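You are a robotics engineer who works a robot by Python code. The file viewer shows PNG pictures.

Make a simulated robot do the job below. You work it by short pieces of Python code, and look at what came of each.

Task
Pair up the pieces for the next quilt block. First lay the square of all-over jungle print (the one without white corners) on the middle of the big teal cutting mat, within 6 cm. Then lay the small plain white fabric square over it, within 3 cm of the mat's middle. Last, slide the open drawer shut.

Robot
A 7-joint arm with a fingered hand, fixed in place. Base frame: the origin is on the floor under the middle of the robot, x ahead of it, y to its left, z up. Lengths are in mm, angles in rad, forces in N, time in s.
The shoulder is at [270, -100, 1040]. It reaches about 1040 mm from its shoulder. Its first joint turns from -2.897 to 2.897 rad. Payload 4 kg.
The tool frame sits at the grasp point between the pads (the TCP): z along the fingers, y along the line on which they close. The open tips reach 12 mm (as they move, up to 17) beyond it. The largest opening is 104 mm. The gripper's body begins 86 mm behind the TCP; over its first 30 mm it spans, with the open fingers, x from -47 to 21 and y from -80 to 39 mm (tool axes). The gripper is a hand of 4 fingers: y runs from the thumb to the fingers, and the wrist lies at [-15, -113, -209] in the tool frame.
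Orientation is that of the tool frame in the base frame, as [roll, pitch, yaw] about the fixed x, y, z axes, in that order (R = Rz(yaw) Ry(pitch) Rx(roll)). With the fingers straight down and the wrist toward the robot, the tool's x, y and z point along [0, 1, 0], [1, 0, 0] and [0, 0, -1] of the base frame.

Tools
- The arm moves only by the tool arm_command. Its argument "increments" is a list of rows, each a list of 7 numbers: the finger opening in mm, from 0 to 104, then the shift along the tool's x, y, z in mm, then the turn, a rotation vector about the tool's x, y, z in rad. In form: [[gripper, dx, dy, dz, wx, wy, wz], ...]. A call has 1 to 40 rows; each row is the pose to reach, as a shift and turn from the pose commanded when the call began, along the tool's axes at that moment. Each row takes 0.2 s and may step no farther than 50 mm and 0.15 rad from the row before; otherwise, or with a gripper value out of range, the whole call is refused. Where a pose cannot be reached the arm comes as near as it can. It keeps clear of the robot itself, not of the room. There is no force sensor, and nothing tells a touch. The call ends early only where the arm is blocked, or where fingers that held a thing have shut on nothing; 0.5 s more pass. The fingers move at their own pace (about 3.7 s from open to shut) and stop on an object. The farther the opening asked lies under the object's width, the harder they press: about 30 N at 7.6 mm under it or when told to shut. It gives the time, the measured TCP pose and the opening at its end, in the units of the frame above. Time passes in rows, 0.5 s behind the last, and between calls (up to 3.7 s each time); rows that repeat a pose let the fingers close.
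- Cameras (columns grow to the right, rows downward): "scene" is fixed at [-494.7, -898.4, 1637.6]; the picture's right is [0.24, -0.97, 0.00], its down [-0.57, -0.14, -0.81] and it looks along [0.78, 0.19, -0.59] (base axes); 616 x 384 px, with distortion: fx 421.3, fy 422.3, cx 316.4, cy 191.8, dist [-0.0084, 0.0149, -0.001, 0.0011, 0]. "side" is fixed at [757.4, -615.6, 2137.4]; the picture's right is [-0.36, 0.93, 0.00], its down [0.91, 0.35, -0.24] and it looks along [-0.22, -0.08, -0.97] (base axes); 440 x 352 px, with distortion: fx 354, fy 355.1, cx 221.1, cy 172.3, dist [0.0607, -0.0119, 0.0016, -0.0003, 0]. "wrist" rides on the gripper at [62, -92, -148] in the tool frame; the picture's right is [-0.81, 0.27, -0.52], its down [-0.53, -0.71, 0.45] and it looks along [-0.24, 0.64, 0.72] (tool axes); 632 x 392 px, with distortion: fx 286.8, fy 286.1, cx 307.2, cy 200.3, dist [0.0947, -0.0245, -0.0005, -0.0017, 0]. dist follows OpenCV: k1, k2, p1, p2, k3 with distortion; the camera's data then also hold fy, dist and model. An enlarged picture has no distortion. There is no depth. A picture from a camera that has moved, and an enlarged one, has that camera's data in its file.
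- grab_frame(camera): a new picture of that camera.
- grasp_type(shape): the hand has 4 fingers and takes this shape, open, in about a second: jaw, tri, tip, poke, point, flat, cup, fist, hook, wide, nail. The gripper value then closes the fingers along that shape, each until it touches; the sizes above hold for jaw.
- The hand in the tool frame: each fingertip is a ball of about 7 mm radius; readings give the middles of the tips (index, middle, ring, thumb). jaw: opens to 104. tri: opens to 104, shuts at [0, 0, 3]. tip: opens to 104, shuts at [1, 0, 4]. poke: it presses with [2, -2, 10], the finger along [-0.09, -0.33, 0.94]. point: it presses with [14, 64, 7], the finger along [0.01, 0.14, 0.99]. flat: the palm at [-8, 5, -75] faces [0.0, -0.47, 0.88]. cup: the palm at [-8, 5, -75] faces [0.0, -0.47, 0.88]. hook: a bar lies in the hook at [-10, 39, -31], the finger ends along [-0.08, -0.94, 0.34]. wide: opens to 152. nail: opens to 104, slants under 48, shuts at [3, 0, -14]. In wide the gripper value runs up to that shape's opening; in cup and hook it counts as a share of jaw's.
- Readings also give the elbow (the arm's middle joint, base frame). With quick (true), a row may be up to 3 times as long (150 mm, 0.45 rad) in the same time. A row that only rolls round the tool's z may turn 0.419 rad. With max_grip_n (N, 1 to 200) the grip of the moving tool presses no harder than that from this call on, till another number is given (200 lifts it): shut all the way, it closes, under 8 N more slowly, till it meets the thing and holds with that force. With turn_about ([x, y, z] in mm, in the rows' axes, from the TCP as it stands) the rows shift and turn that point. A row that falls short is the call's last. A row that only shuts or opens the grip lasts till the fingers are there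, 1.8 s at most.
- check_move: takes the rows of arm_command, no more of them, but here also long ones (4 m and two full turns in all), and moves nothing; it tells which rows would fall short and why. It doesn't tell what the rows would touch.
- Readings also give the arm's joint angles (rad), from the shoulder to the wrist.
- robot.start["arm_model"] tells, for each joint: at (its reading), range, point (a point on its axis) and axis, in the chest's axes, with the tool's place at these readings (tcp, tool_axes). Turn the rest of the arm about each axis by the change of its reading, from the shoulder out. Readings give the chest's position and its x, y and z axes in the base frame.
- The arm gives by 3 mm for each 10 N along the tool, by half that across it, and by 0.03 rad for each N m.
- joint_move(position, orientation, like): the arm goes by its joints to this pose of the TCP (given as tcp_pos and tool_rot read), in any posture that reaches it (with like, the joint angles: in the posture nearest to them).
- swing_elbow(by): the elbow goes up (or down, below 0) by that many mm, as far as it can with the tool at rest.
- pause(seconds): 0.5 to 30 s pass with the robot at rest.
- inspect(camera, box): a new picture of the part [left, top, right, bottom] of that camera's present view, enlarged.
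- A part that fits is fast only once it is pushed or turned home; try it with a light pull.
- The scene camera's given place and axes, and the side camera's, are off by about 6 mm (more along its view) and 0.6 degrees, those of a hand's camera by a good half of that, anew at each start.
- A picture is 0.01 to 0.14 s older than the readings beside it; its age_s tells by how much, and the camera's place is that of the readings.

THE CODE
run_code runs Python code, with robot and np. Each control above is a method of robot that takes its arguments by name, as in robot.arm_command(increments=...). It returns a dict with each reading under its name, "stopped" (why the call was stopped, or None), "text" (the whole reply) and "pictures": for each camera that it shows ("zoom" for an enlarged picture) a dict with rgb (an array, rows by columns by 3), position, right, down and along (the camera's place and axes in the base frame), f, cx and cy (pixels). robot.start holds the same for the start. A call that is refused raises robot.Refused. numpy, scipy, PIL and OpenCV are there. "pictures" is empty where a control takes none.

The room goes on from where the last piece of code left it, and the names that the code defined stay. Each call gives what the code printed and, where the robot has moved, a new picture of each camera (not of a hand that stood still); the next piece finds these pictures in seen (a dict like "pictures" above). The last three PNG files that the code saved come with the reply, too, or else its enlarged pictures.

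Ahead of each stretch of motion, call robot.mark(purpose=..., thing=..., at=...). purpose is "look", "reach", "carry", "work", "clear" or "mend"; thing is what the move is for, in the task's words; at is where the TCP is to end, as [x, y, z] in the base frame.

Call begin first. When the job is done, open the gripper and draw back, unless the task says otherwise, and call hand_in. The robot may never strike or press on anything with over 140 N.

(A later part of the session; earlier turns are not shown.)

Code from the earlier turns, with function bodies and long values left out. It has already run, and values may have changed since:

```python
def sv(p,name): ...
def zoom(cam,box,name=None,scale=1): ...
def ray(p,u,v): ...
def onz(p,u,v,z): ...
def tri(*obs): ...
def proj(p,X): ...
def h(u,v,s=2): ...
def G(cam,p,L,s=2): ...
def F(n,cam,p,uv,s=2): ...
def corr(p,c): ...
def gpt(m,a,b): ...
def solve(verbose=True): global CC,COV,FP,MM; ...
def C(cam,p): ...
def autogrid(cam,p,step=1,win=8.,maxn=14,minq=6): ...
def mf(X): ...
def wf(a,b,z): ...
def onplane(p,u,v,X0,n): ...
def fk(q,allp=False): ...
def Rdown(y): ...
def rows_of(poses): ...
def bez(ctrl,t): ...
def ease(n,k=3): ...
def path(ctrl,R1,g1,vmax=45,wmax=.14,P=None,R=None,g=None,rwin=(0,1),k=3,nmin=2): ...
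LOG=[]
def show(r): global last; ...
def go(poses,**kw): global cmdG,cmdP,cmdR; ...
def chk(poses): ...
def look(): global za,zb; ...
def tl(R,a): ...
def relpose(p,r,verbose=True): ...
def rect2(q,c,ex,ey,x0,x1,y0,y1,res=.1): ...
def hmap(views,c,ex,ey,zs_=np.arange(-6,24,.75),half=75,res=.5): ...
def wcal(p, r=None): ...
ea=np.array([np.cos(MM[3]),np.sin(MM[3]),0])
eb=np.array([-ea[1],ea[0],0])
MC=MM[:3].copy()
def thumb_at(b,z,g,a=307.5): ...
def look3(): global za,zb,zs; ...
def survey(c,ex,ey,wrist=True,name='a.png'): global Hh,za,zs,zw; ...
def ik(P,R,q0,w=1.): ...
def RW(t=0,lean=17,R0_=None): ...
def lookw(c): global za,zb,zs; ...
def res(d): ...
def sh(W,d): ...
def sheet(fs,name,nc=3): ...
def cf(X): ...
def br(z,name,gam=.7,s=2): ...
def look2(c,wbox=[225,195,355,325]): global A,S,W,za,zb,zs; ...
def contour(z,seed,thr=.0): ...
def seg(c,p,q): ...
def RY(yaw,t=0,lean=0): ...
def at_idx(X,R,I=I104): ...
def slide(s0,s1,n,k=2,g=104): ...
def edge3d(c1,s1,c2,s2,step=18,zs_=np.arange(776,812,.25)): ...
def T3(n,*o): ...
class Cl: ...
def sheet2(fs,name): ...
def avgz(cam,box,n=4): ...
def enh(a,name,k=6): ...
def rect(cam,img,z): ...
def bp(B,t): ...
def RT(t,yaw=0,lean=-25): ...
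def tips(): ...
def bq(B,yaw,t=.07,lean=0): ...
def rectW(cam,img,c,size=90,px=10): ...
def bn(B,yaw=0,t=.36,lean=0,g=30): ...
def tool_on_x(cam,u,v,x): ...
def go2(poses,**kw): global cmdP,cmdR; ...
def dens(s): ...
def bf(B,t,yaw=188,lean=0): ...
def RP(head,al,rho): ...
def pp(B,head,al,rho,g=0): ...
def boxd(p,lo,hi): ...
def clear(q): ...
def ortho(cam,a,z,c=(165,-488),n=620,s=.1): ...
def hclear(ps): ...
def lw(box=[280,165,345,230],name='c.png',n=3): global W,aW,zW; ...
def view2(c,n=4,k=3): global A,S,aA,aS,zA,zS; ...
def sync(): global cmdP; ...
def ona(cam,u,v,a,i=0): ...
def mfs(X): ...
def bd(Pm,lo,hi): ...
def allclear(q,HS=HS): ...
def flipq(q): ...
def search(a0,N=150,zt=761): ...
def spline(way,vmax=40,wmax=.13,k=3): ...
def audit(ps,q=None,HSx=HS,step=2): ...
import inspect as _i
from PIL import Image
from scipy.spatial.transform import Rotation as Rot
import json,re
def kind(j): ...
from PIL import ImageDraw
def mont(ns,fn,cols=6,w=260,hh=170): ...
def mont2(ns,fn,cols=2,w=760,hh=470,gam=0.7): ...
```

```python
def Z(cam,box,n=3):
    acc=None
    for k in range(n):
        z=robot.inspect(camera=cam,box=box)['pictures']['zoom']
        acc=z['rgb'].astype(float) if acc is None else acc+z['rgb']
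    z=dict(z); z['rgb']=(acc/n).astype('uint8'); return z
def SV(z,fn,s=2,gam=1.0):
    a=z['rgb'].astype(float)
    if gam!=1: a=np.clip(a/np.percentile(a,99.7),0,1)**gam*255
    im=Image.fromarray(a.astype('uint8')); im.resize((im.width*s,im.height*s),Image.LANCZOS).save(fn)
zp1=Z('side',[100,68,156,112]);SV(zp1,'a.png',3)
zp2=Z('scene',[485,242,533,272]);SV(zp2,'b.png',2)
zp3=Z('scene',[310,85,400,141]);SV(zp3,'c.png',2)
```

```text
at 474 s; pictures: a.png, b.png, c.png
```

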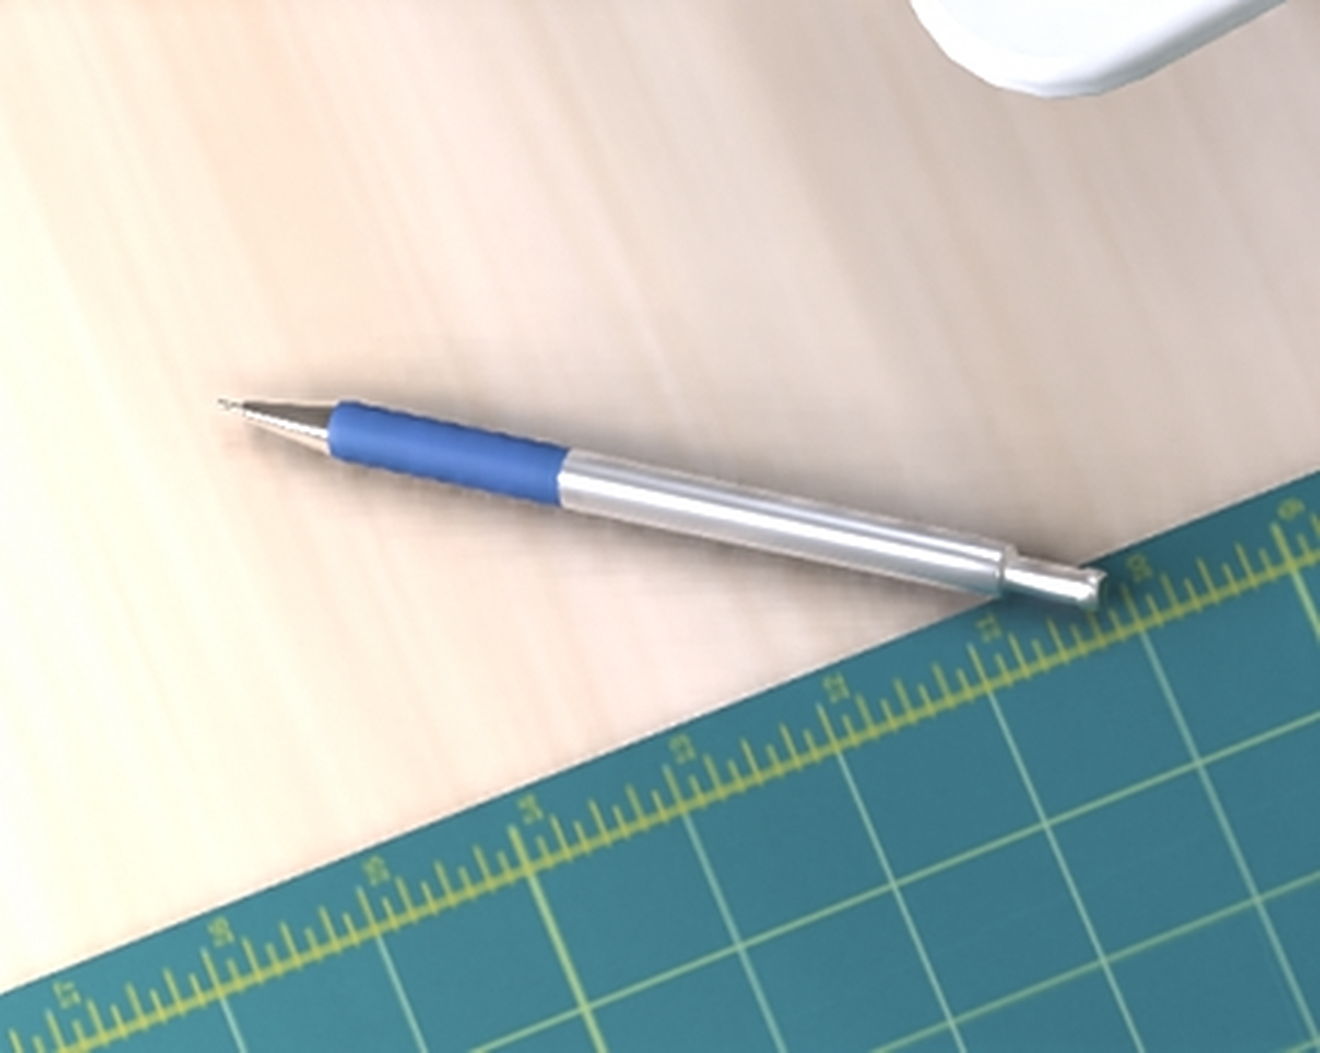

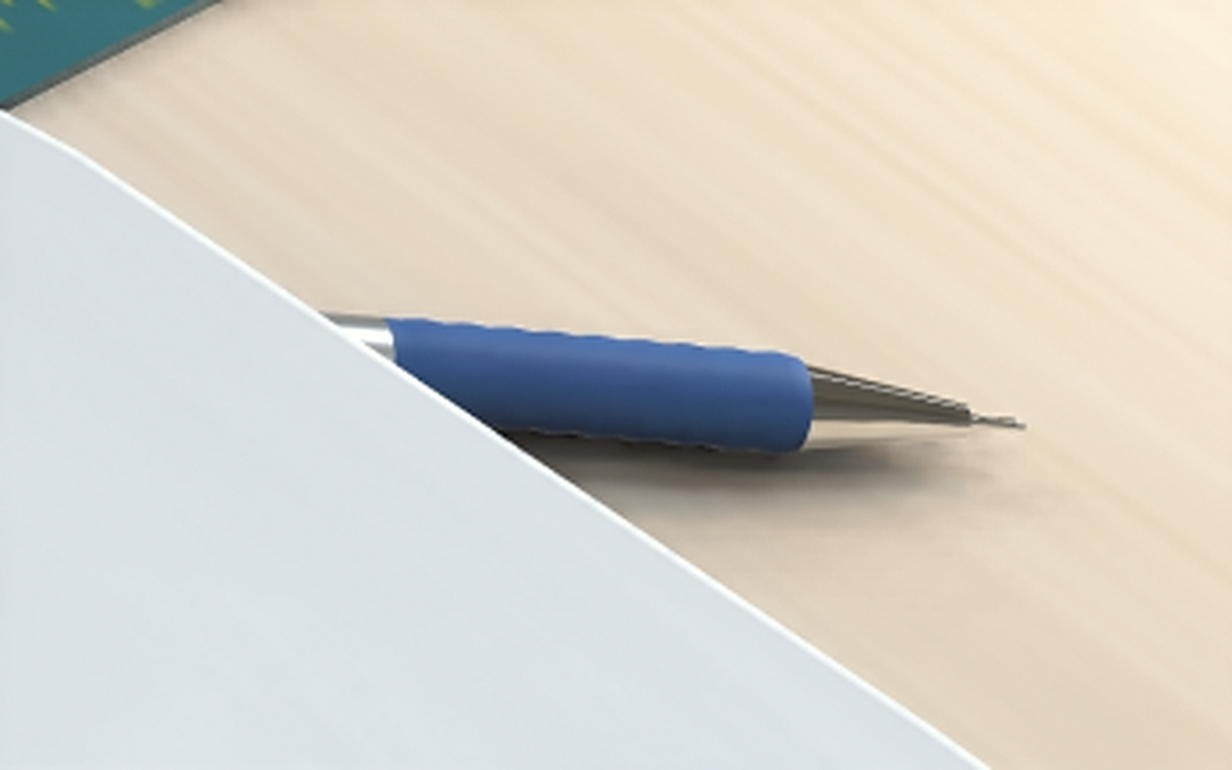

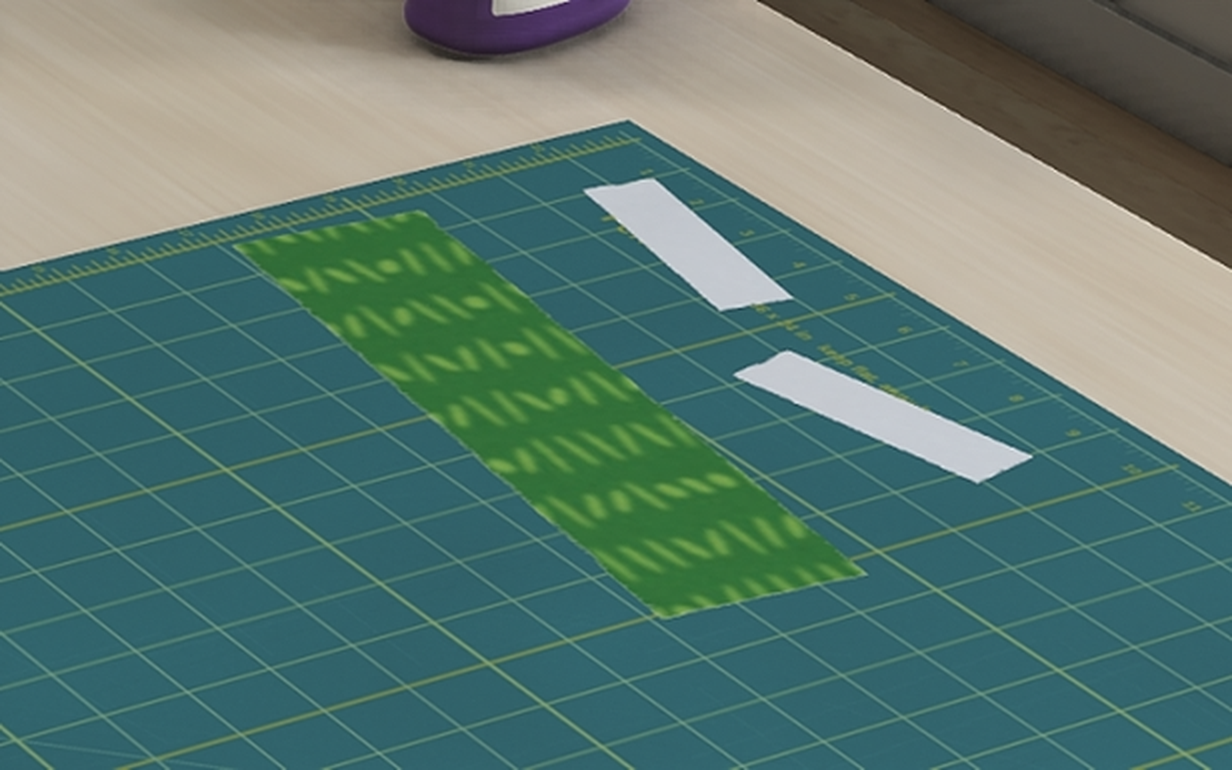

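```python
def avgp(ns):
    a=np.mean([np.array(Image.open('pics/%03d_zoom.png'%n).convert('RGB')).astype(float) for n in ns],0); return a
def crop(a,box,s=4,gam=0.6):
    l,t,r,b=box; c=a[t:b,l:r]; c=np.clip(c/np.percentile(c,99.5),0,1)**gam*255
    return Image.fromarray(c.astype('uint8')).resize(((r-l)*s,(b-t)*s),Image.LANCZOS)
ims=[crop(avgp(range(252,257)),(230,170,400,290)),crop(avgp(range(519,524)),(230,160,400,280)),crop(avgp(range(637,643)),(120,220,290,340)),crop(avgp(range(539,543)),(240,220,410,340)),crop(avgp(range(791,797)),(180,0,350,120)),crop(avgp(range(441,451)),(220,40,390,160))]
M_=Image.new('RGB',(1360,1440))
for k,im in enumerate(ims): M_.paste(im,((k%2)*680,(k//2)*480))
M_.save('a.png')
```

```text
at 474 s; pictures: a.png
```

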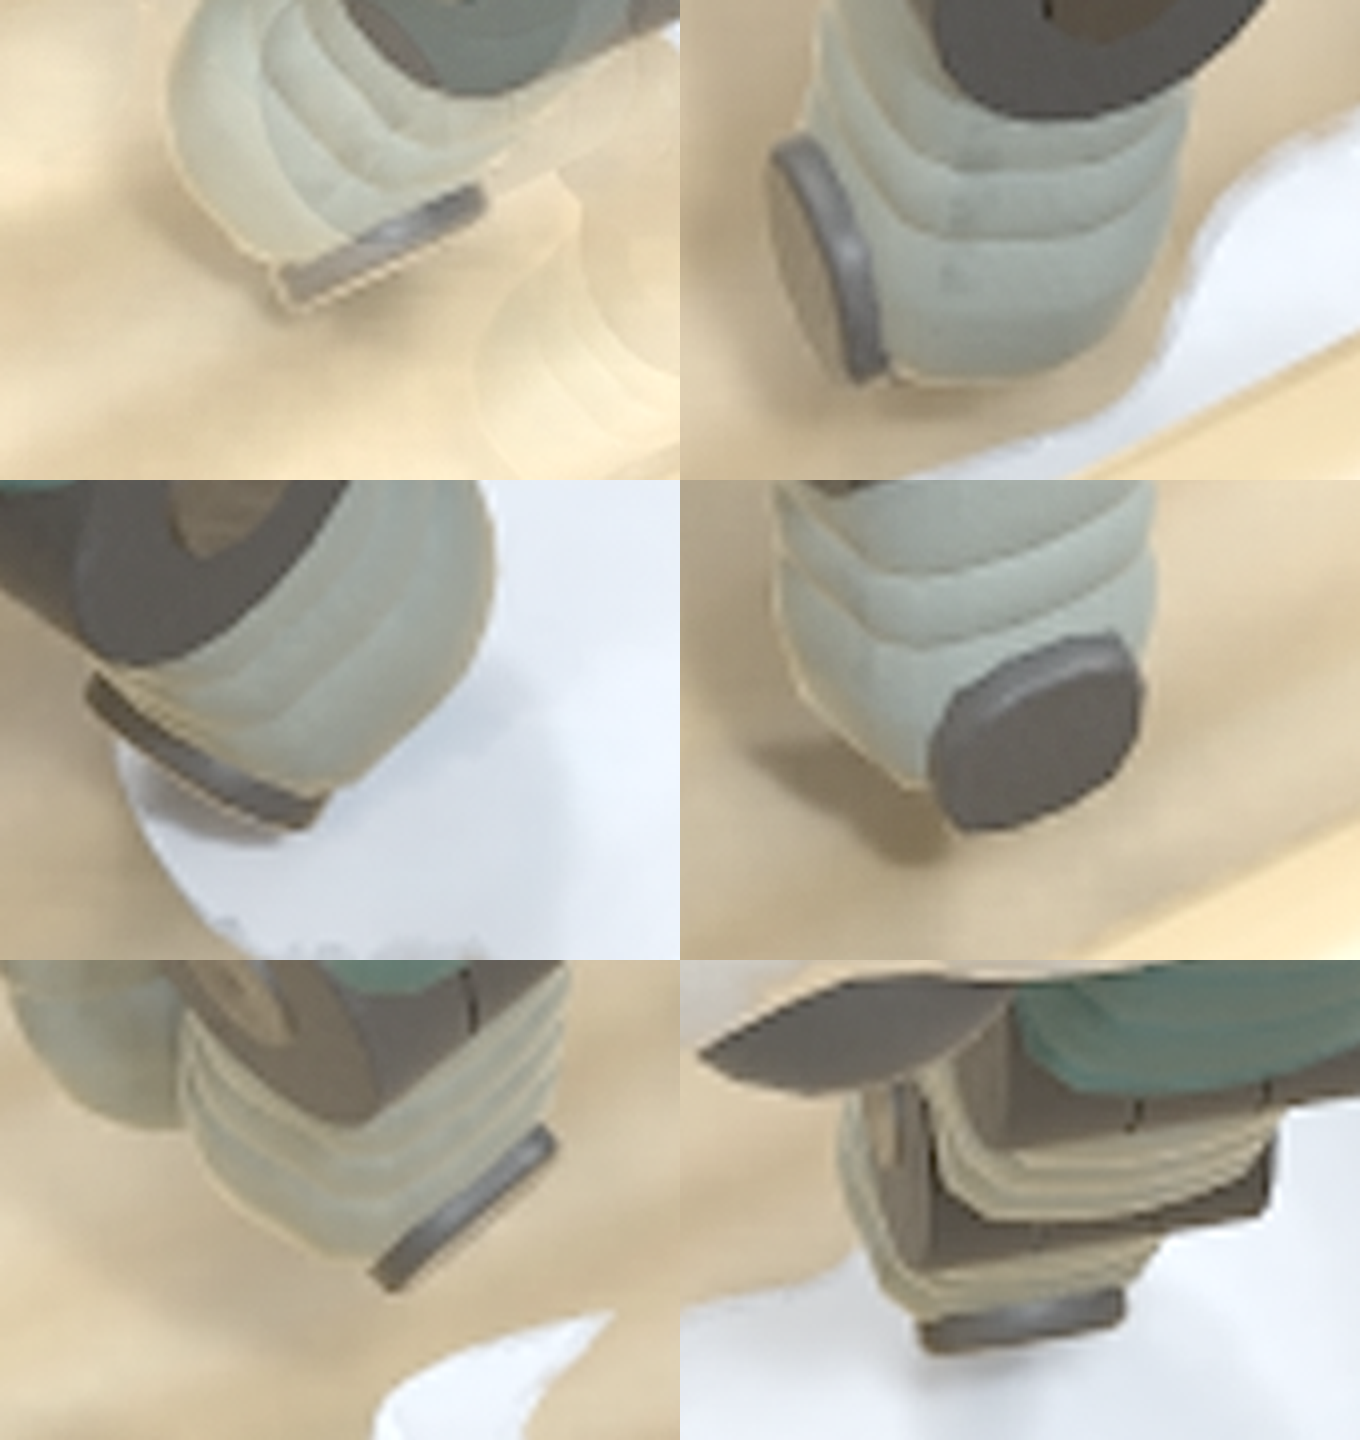

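```python
mont2([488,497,502,515,528,531],'a.png',gam=1.0)
mont2([537,547,671,676,688,706],'b.png',gam=1.0)
mont2([934,939,949,954,962,978],'c.png',gam=1.0)
```

```text
at 474 s; pictures: a.png, b.png, c.png
```

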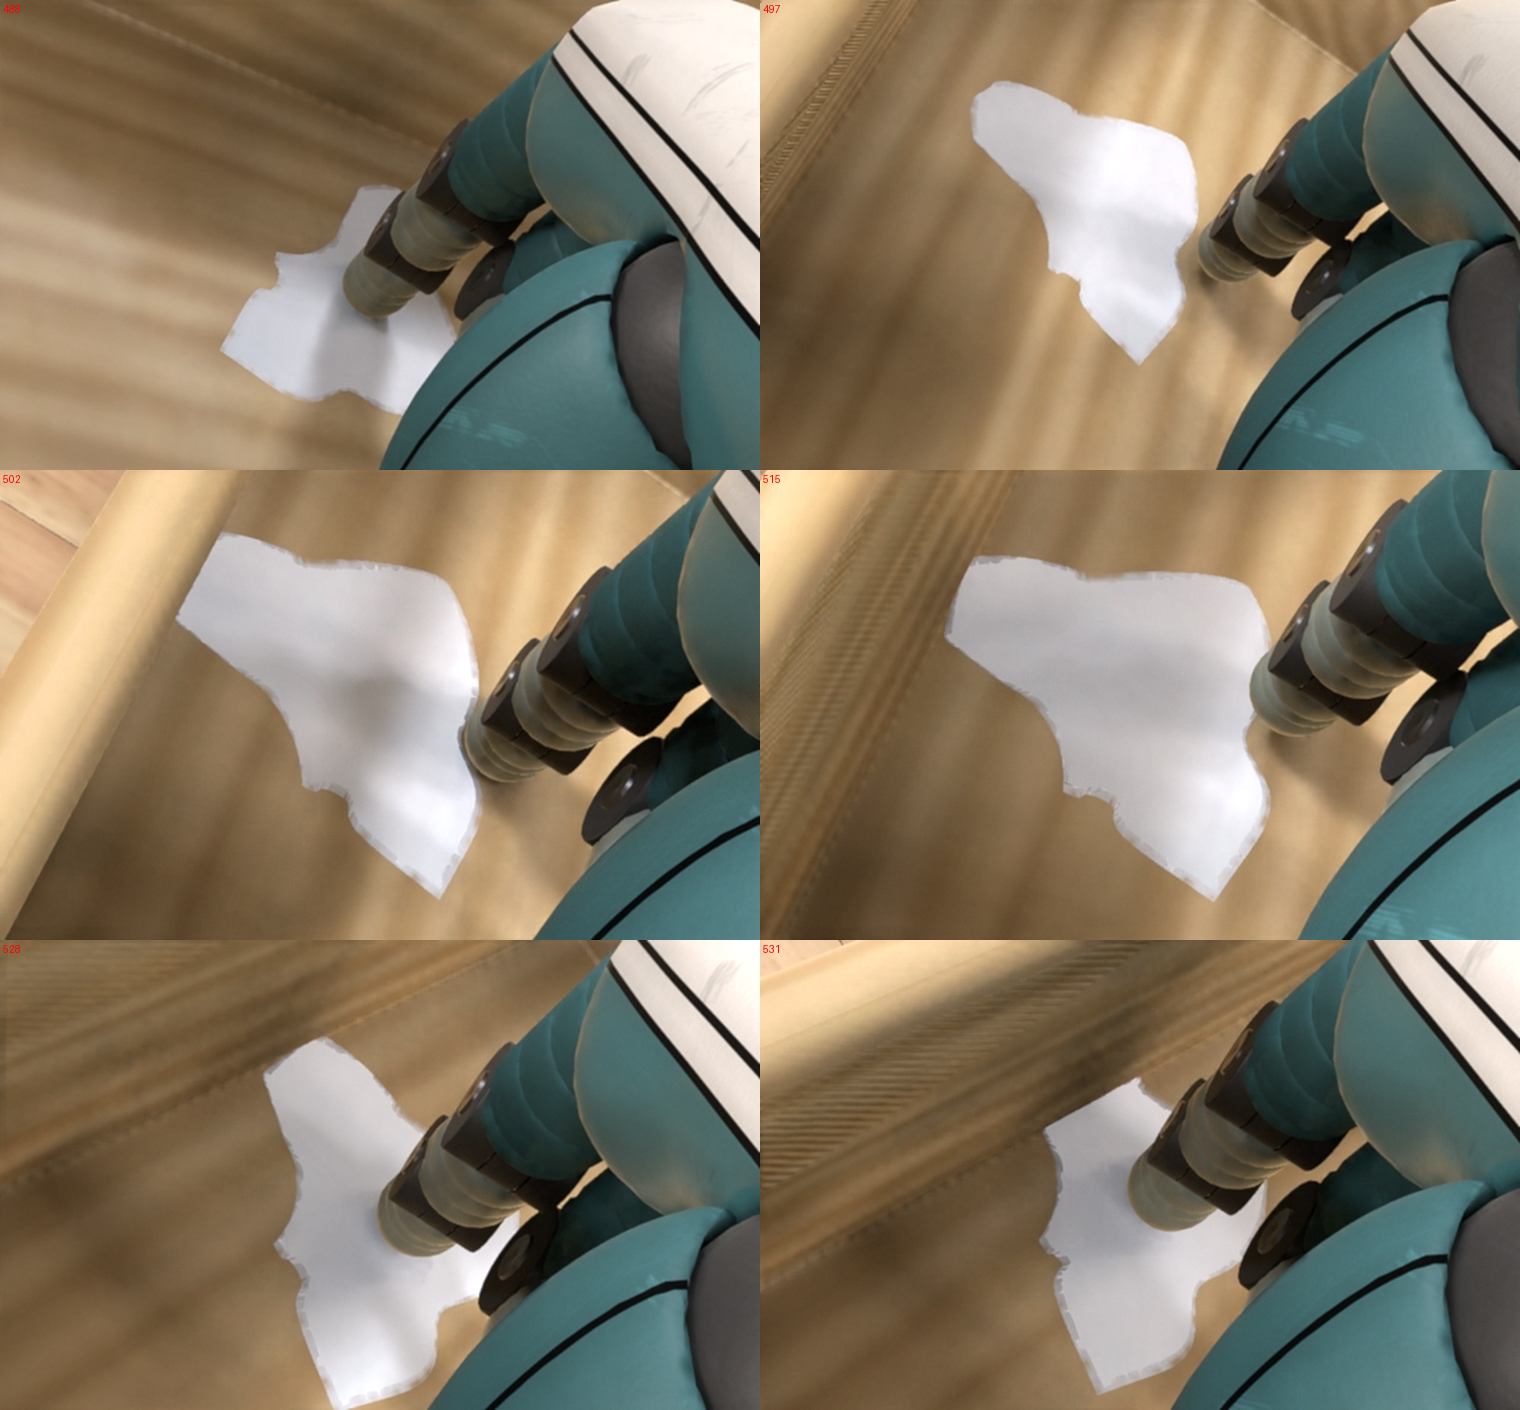

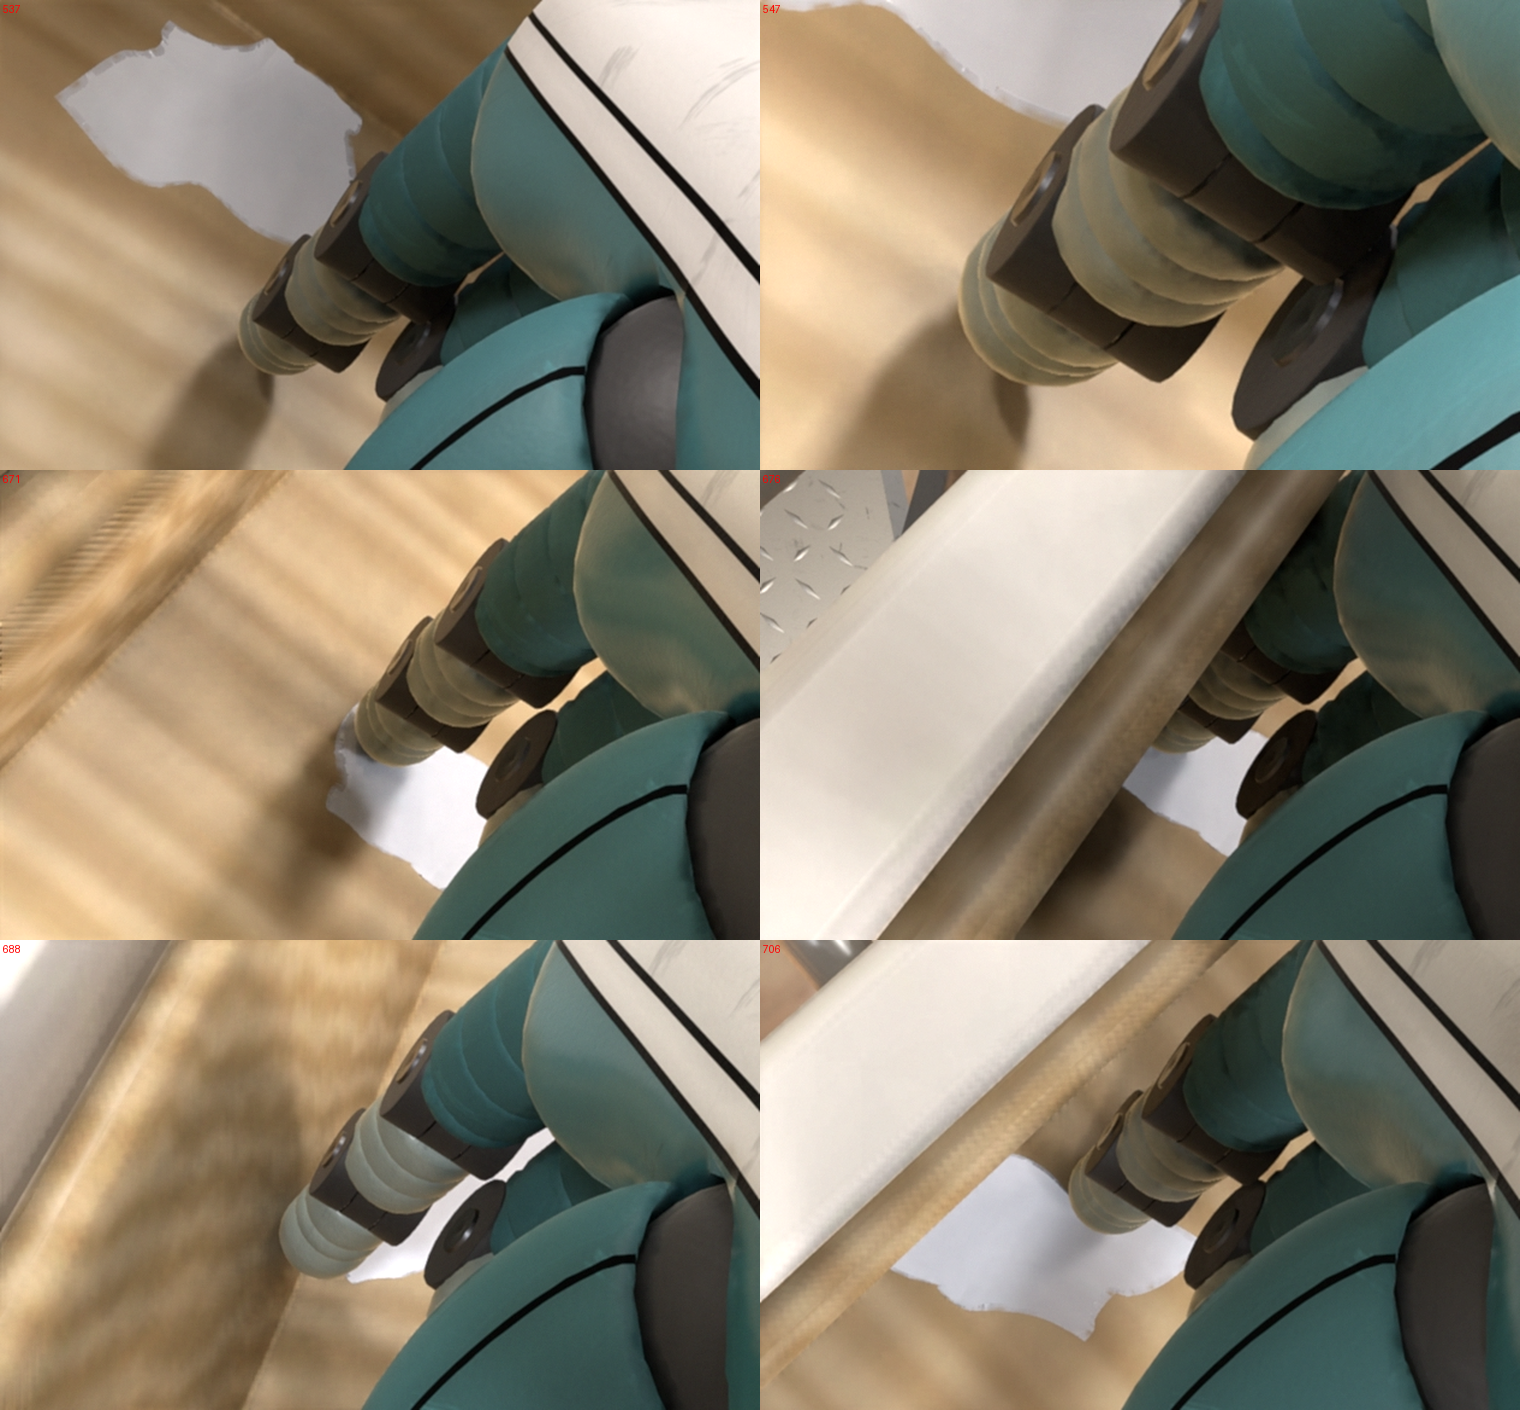

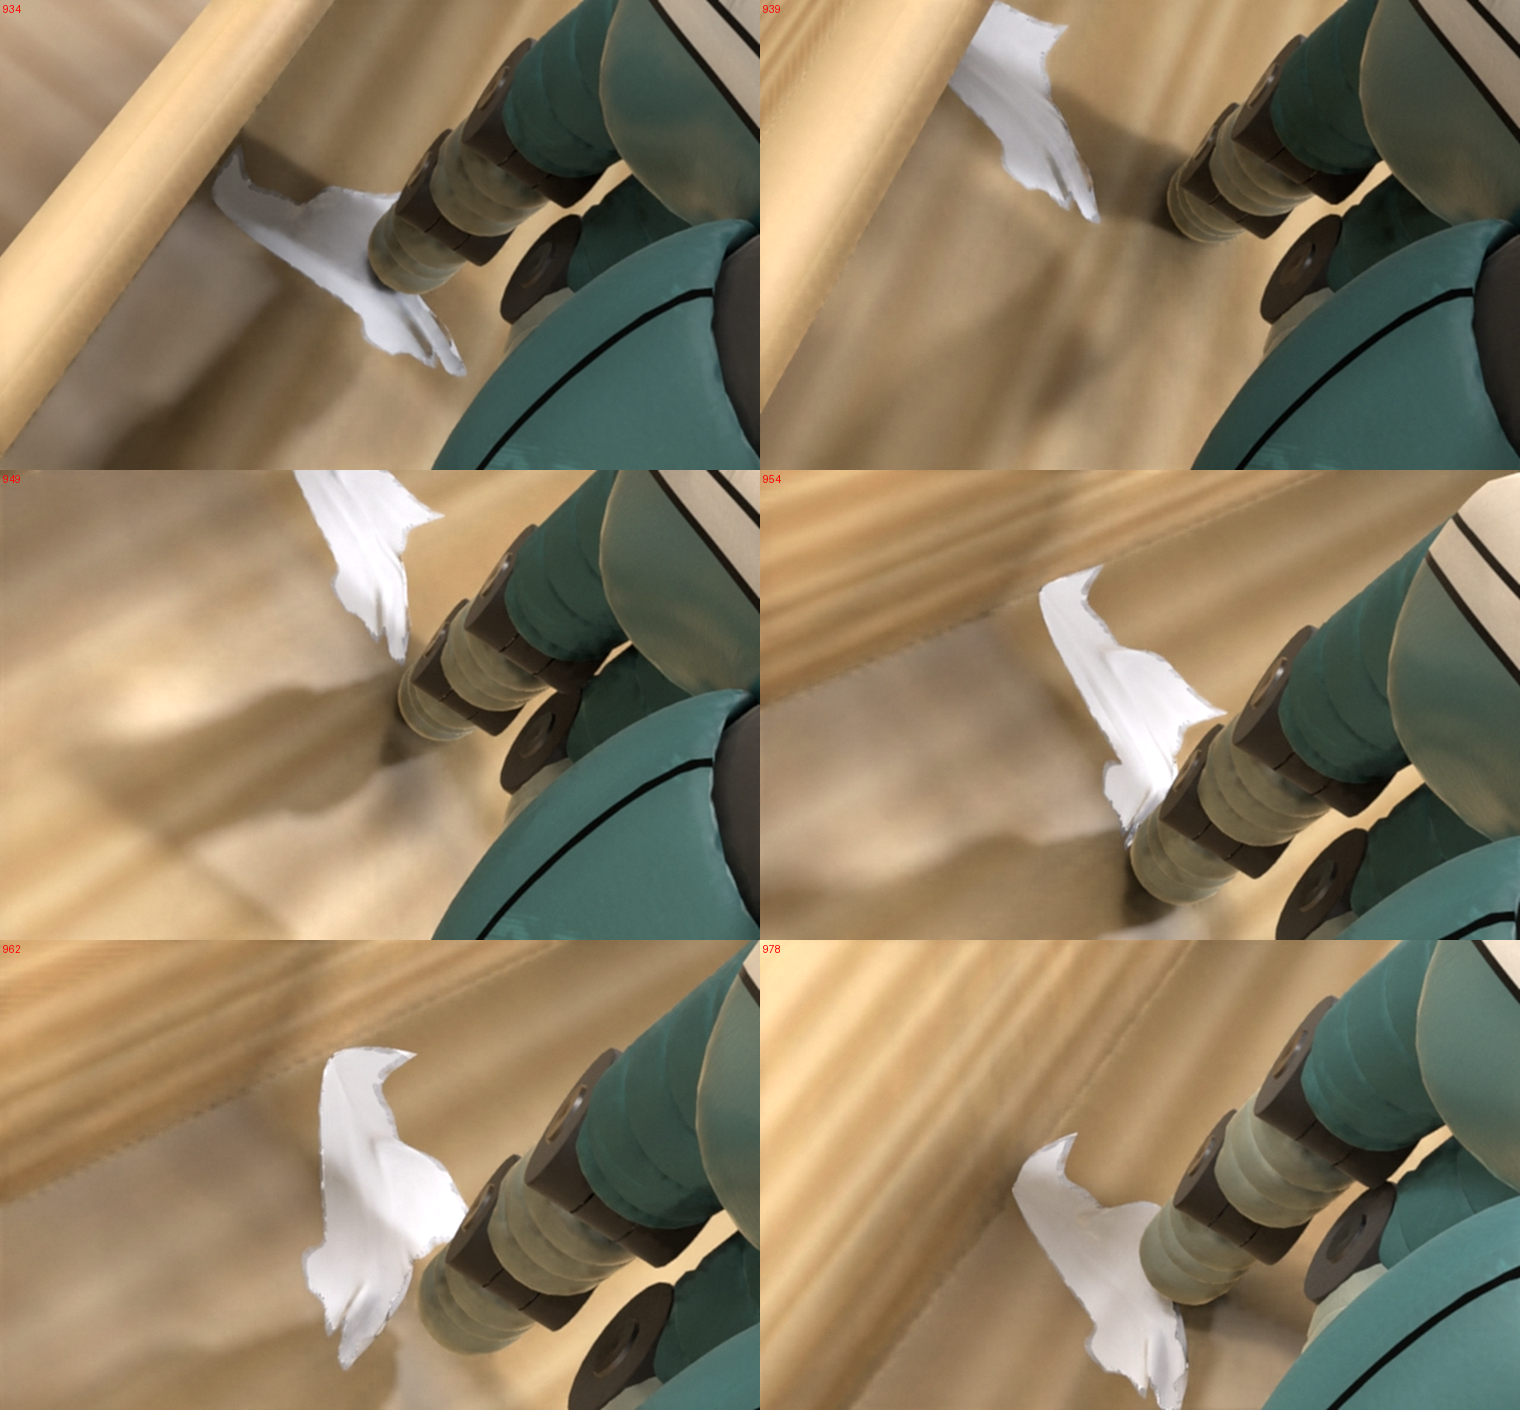

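```python
import cv2
def ldz(n):
    j=json.load(open('pics/%03d_zoom.json'%n)); j['rgb']=np.array(Image.open('pics/%03d_zoom.png'%n).convert('RGB')); return j
def top(j,a0,a1,b0,b1,z=781.5,s=9,gam=1.0):
    A,B=np.meshgrid(np.arange(a0,a1,1/s),np.arange(b1,b0,-1/s))
    X=MC[None,None,:]+A[...,None]*np.array([ea[0],ea[1],0])+B[...,None]*np.array([eb[0],eb[1],0]); X[...,2]=z
    D=X-np.array(j['position']); zc=D@np.array(j['along'])
    u=j['f']*(D@np.array(j['right']))/zc+j['cx']; v=j['f']*(D@np.array(j['down']))/zc+j['cy']
    o=cv2.remap(j['rgb'],u.astype('f4'),v.astype('f4'),cv2.INTER_CUBIC).astype(float)
    o=np.clip(o/np.percentile(o,99.5),0,1)**gam*255
    return Image.fromarray(o.astype('uint8'))
def grid(ims,fn,cols=3,labels=None):
    w,hh=ims[0].size; rows=(len(ims)+cols-1)//cols
    M_=Image.new('RGB',(cols*w,rows*hh))
    for k,im in enumerate(ims):
        if labels: ImageDraw.Draw(im).text((3,3),str(labels[k]),fill=(255,0,0))
        M_.paste(im,((k%cols)*w,(k//cols)*hh))
    M_.save(fn)
ns=[934,939,954,962,972,978]
grid([top(ldz(n),-28,30,-462,-404) for n in ns],'a.png',labels=ns)
ns=[497,515,528,531,537,900]
grid([top(ldz(n),330,415,-460,-375,s=6) for n in ns],'b.png',labels=ns)
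```

```text
at 474 s; pictures: a.png, b.png
```

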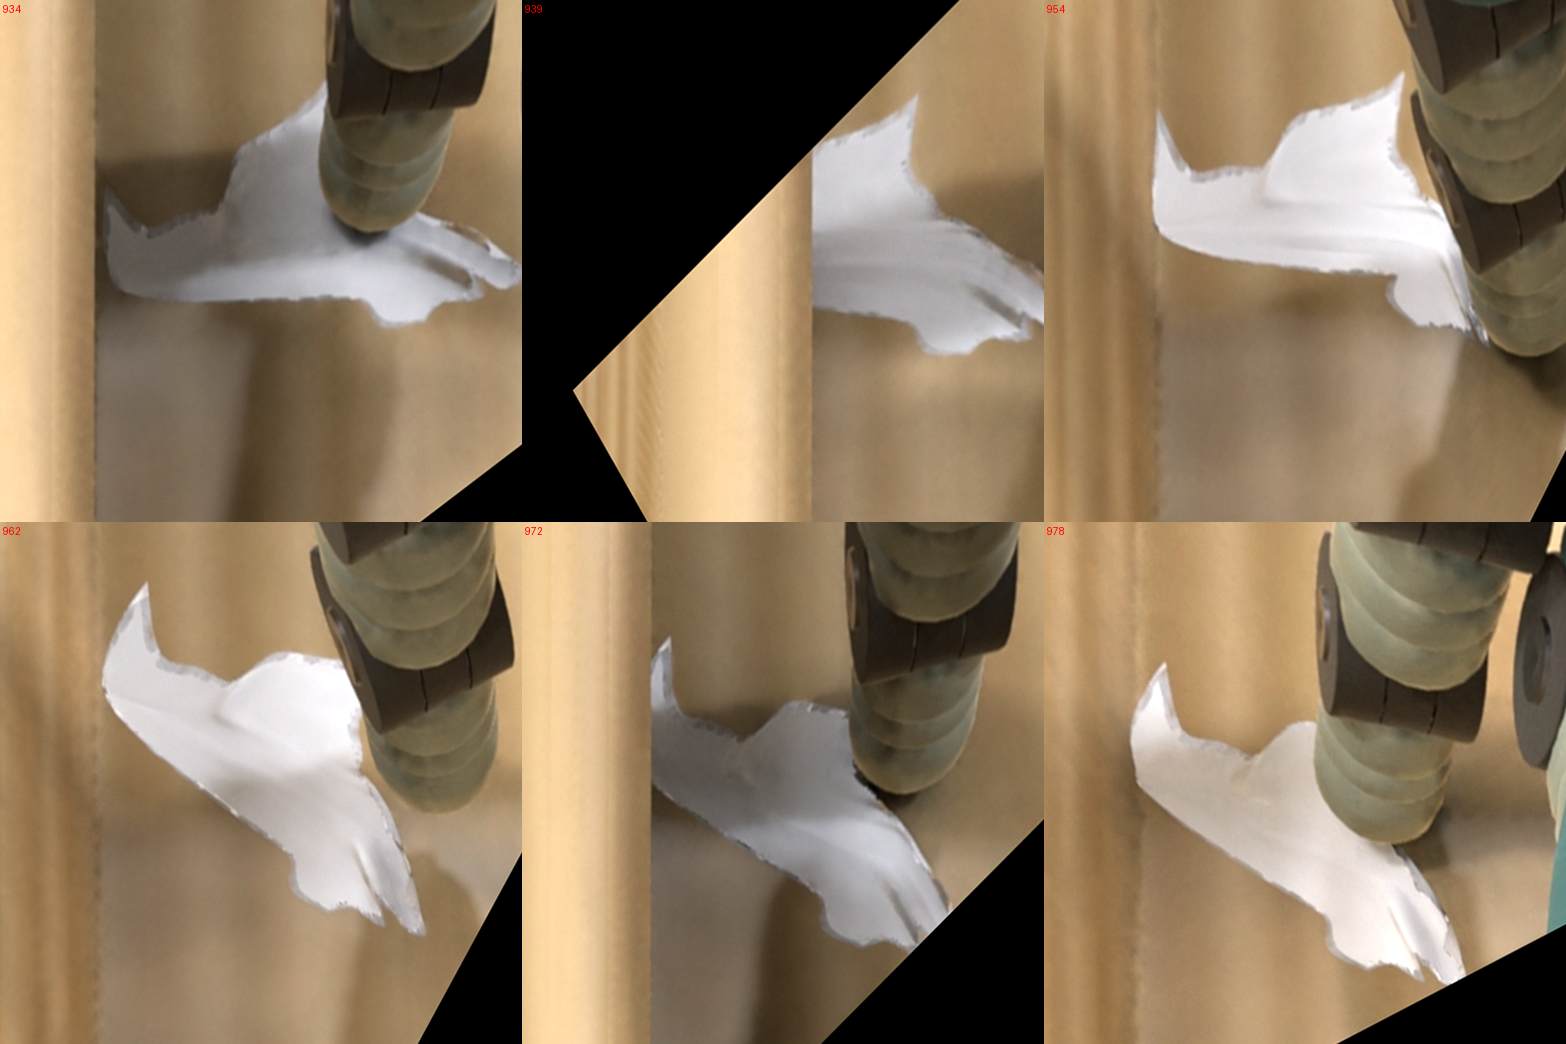

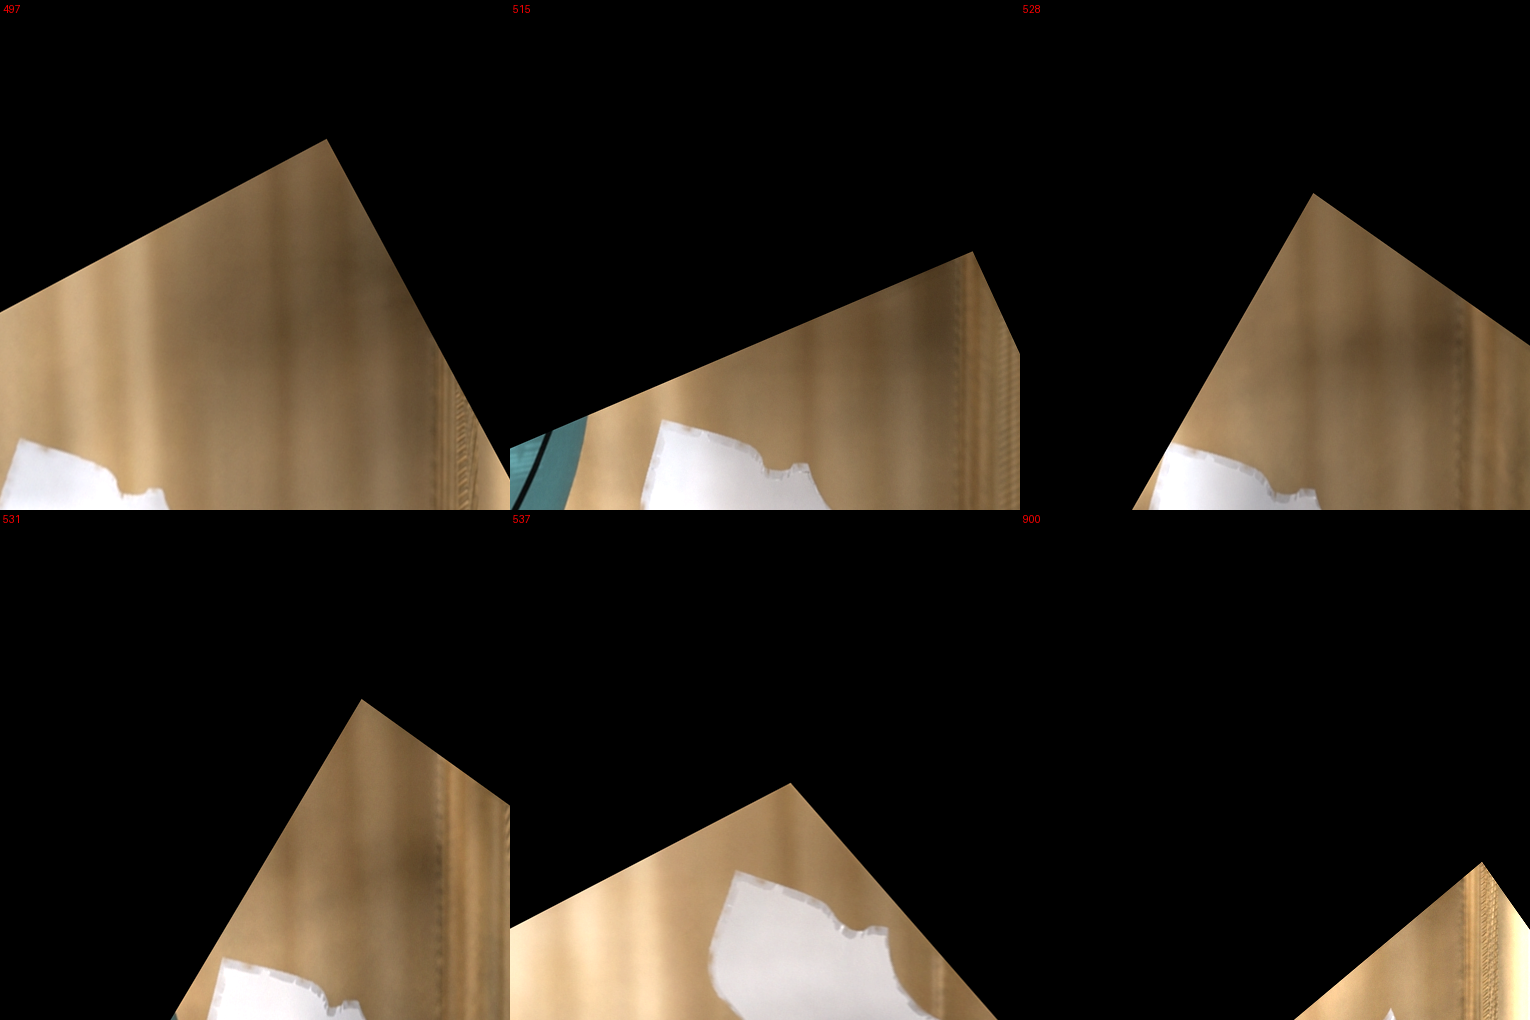

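```python
def ringtop(n,i,a0,a1,b0,b1,s=9):
    j=ldz(n); im=top(j,a0,a1,b0,b1,s=s); d=ImageDraw.Draw(im)
    P_,R_,g_,d_=LOG[i]
    Rm=Rot.from_euler('xyz',d_['tool_rot']).as_matrix(); Pm_=np.array(d_['tcp_pos'])
    B=np.array(d_['fingertips'])[0]@Rm.T+Pm_
    cpos=np.array(j['position']); 
    m=mf(B); k=(781.5-cpos[2])/(B[2]-cpos[2]); mp=mf(cpos+(B-cpos)*k)
    f=lambda m:((m[0]-a0)*s,(b1-m[1])*s)
    x,y=f(m)
    for rr in (0.3,4,7): d.ellipse([x-rr*s,y-rr*s,x+rr*s,y+rr*s],outline=(255,0,0))
    x,y=f(mp); rr=7*k; d.ellipse([x-rr*s,y-rr*s,x+rr*s,y+rr*s],outline=(0,255,255))
    print(n,np.round(m,1))
    return im
grid([ringtop(502,73,325,405,-520,-440,6),ringtop(515,74,325,405,-520,-440,6),ringtop(531,76,330,410,-520,-440,6),ringtop(900,126,340,420,-520,-440,6),ringtop(954,133,-28,52,-470,-390,6),ringtop(972,136,-28,52,-470,-390,6)],'a.png')
```

```text
502 [ 343.6 -479.9  788.1]
515 [ 350.8 -475.4  792.7]
531 [ 383.3 -481.9  786.8]
900 [ 382.7 -478.1  789.9]
954 [  26.8 -433.5  787.4]
972 [  14.2 -426.4  787.8]
at 474 s; pictures: a.png
```

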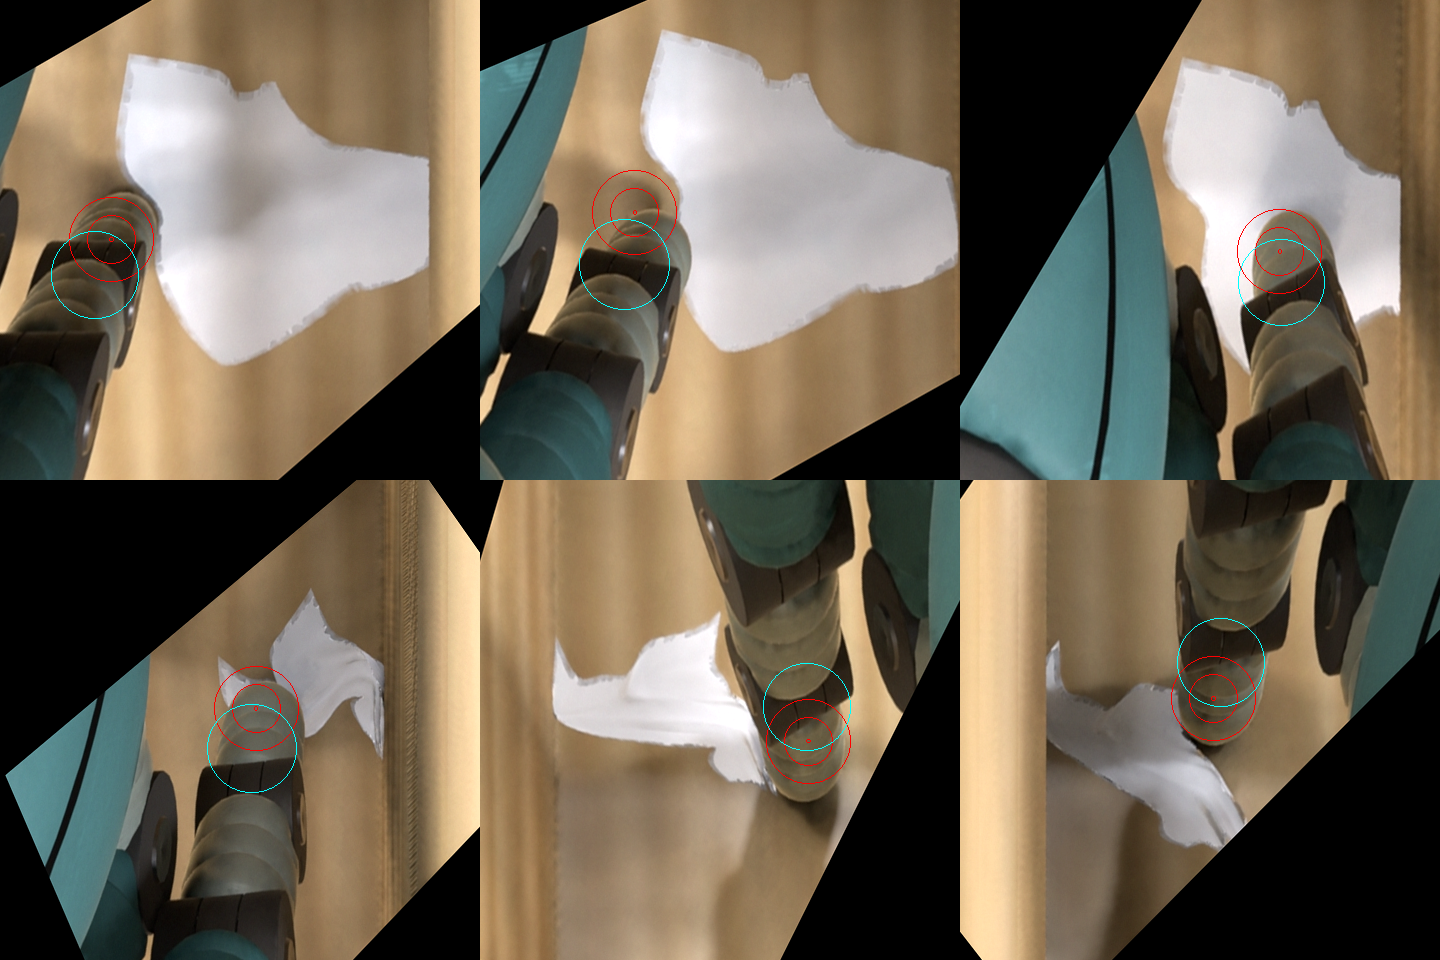

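```python
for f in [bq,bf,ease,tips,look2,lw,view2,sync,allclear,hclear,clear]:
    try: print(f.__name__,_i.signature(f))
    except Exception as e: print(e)
MA_=np.array([[ea[0],ea[1],0],[eb[0],eb[1],0],[0,0,1]])
for i in (128,129,136,108,87,53):
    R_=LOG[i][1]; Y_=MA_@R_[:,1]; print(i,np.round(np.degrees(np.arctan2(Y_[1],Y_[0])),1),np.round(MA_@R_,2).tolist(),LOG[i][3]['joint angles'],LOG[i][3]['fingertips'][0],LOG[i][3]['fingertips'][3])
print(np.round(MA_@RY(90,.07,0),2)); print(np.round(MA_@RY(0,0,10),2))
for i in (52,54,56,82,14,38,44): print(LOG[i][3]['shape'],LOG[i][2],LOG[i][3]['fingertips'][0],LOG[i][3]['fingertips'][3])
print(bq(wf(3,-432,786),RY(90,.07,0))-wf(3,-432,786))
```

```text
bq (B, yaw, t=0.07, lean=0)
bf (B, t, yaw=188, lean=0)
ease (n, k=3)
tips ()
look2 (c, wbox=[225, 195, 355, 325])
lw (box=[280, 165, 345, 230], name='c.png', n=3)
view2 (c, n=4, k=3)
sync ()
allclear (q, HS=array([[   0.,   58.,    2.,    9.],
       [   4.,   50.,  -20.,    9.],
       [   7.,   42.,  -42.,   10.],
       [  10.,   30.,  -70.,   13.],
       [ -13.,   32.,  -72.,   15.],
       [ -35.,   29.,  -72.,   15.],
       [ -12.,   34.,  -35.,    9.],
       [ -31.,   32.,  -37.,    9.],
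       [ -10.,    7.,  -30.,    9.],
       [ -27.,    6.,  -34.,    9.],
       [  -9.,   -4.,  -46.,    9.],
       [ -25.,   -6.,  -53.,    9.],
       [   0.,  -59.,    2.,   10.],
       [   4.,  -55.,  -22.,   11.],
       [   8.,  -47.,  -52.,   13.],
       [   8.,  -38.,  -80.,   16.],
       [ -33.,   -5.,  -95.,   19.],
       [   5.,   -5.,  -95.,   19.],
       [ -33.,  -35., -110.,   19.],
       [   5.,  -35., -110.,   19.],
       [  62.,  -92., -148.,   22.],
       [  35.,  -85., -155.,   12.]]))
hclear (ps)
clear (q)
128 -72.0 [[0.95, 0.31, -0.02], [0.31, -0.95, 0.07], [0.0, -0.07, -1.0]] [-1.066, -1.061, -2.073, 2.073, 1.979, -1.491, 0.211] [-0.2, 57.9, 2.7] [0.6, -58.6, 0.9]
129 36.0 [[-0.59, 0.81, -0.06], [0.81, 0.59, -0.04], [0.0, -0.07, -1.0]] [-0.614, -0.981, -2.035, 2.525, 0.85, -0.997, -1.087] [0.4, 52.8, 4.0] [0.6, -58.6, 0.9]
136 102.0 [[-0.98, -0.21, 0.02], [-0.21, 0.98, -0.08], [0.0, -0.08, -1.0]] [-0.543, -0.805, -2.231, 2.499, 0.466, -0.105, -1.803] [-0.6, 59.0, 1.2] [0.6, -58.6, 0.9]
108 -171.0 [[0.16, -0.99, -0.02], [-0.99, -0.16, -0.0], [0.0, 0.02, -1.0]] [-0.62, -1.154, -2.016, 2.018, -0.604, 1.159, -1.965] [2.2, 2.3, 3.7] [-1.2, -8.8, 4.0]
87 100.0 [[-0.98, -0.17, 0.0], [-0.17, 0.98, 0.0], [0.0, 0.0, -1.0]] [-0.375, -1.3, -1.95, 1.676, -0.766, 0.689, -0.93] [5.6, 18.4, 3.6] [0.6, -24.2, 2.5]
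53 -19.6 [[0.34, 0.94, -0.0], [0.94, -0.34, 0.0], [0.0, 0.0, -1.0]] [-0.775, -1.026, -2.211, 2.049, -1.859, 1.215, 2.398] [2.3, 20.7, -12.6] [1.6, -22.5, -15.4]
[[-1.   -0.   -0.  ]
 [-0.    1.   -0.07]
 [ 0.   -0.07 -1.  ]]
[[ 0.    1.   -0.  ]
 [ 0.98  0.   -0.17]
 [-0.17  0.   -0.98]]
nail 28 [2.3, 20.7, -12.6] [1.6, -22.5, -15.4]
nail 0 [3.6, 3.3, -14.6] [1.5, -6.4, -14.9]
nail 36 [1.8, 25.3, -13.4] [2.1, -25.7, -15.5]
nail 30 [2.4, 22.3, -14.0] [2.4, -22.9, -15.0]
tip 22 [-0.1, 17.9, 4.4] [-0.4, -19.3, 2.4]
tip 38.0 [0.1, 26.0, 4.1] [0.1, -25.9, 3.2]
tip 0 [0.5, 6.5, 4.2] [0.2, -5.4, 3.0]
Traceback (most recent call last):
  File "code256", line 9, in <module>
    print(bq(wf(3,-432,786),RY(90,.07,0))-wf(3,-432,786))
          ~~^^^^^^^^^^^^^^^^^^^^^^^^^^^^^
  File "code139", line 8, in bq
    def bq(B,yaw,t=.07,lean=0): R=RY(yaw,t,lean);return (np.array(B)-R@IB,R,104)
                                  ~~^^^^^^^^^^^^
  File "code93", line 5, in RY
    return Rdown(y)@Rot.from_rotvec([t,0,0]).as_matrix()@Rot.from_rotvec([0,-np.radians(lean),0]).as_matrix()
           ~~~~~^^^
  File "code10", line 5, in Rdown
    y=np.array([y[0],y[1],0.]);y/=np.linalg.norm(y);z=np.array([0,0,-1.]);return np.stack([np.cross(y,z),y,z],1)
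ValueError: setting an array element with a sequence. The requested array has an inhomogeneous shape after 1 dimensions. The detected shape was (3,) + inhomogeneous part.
at 474 s; pictures: none, as the robot has not moved
```

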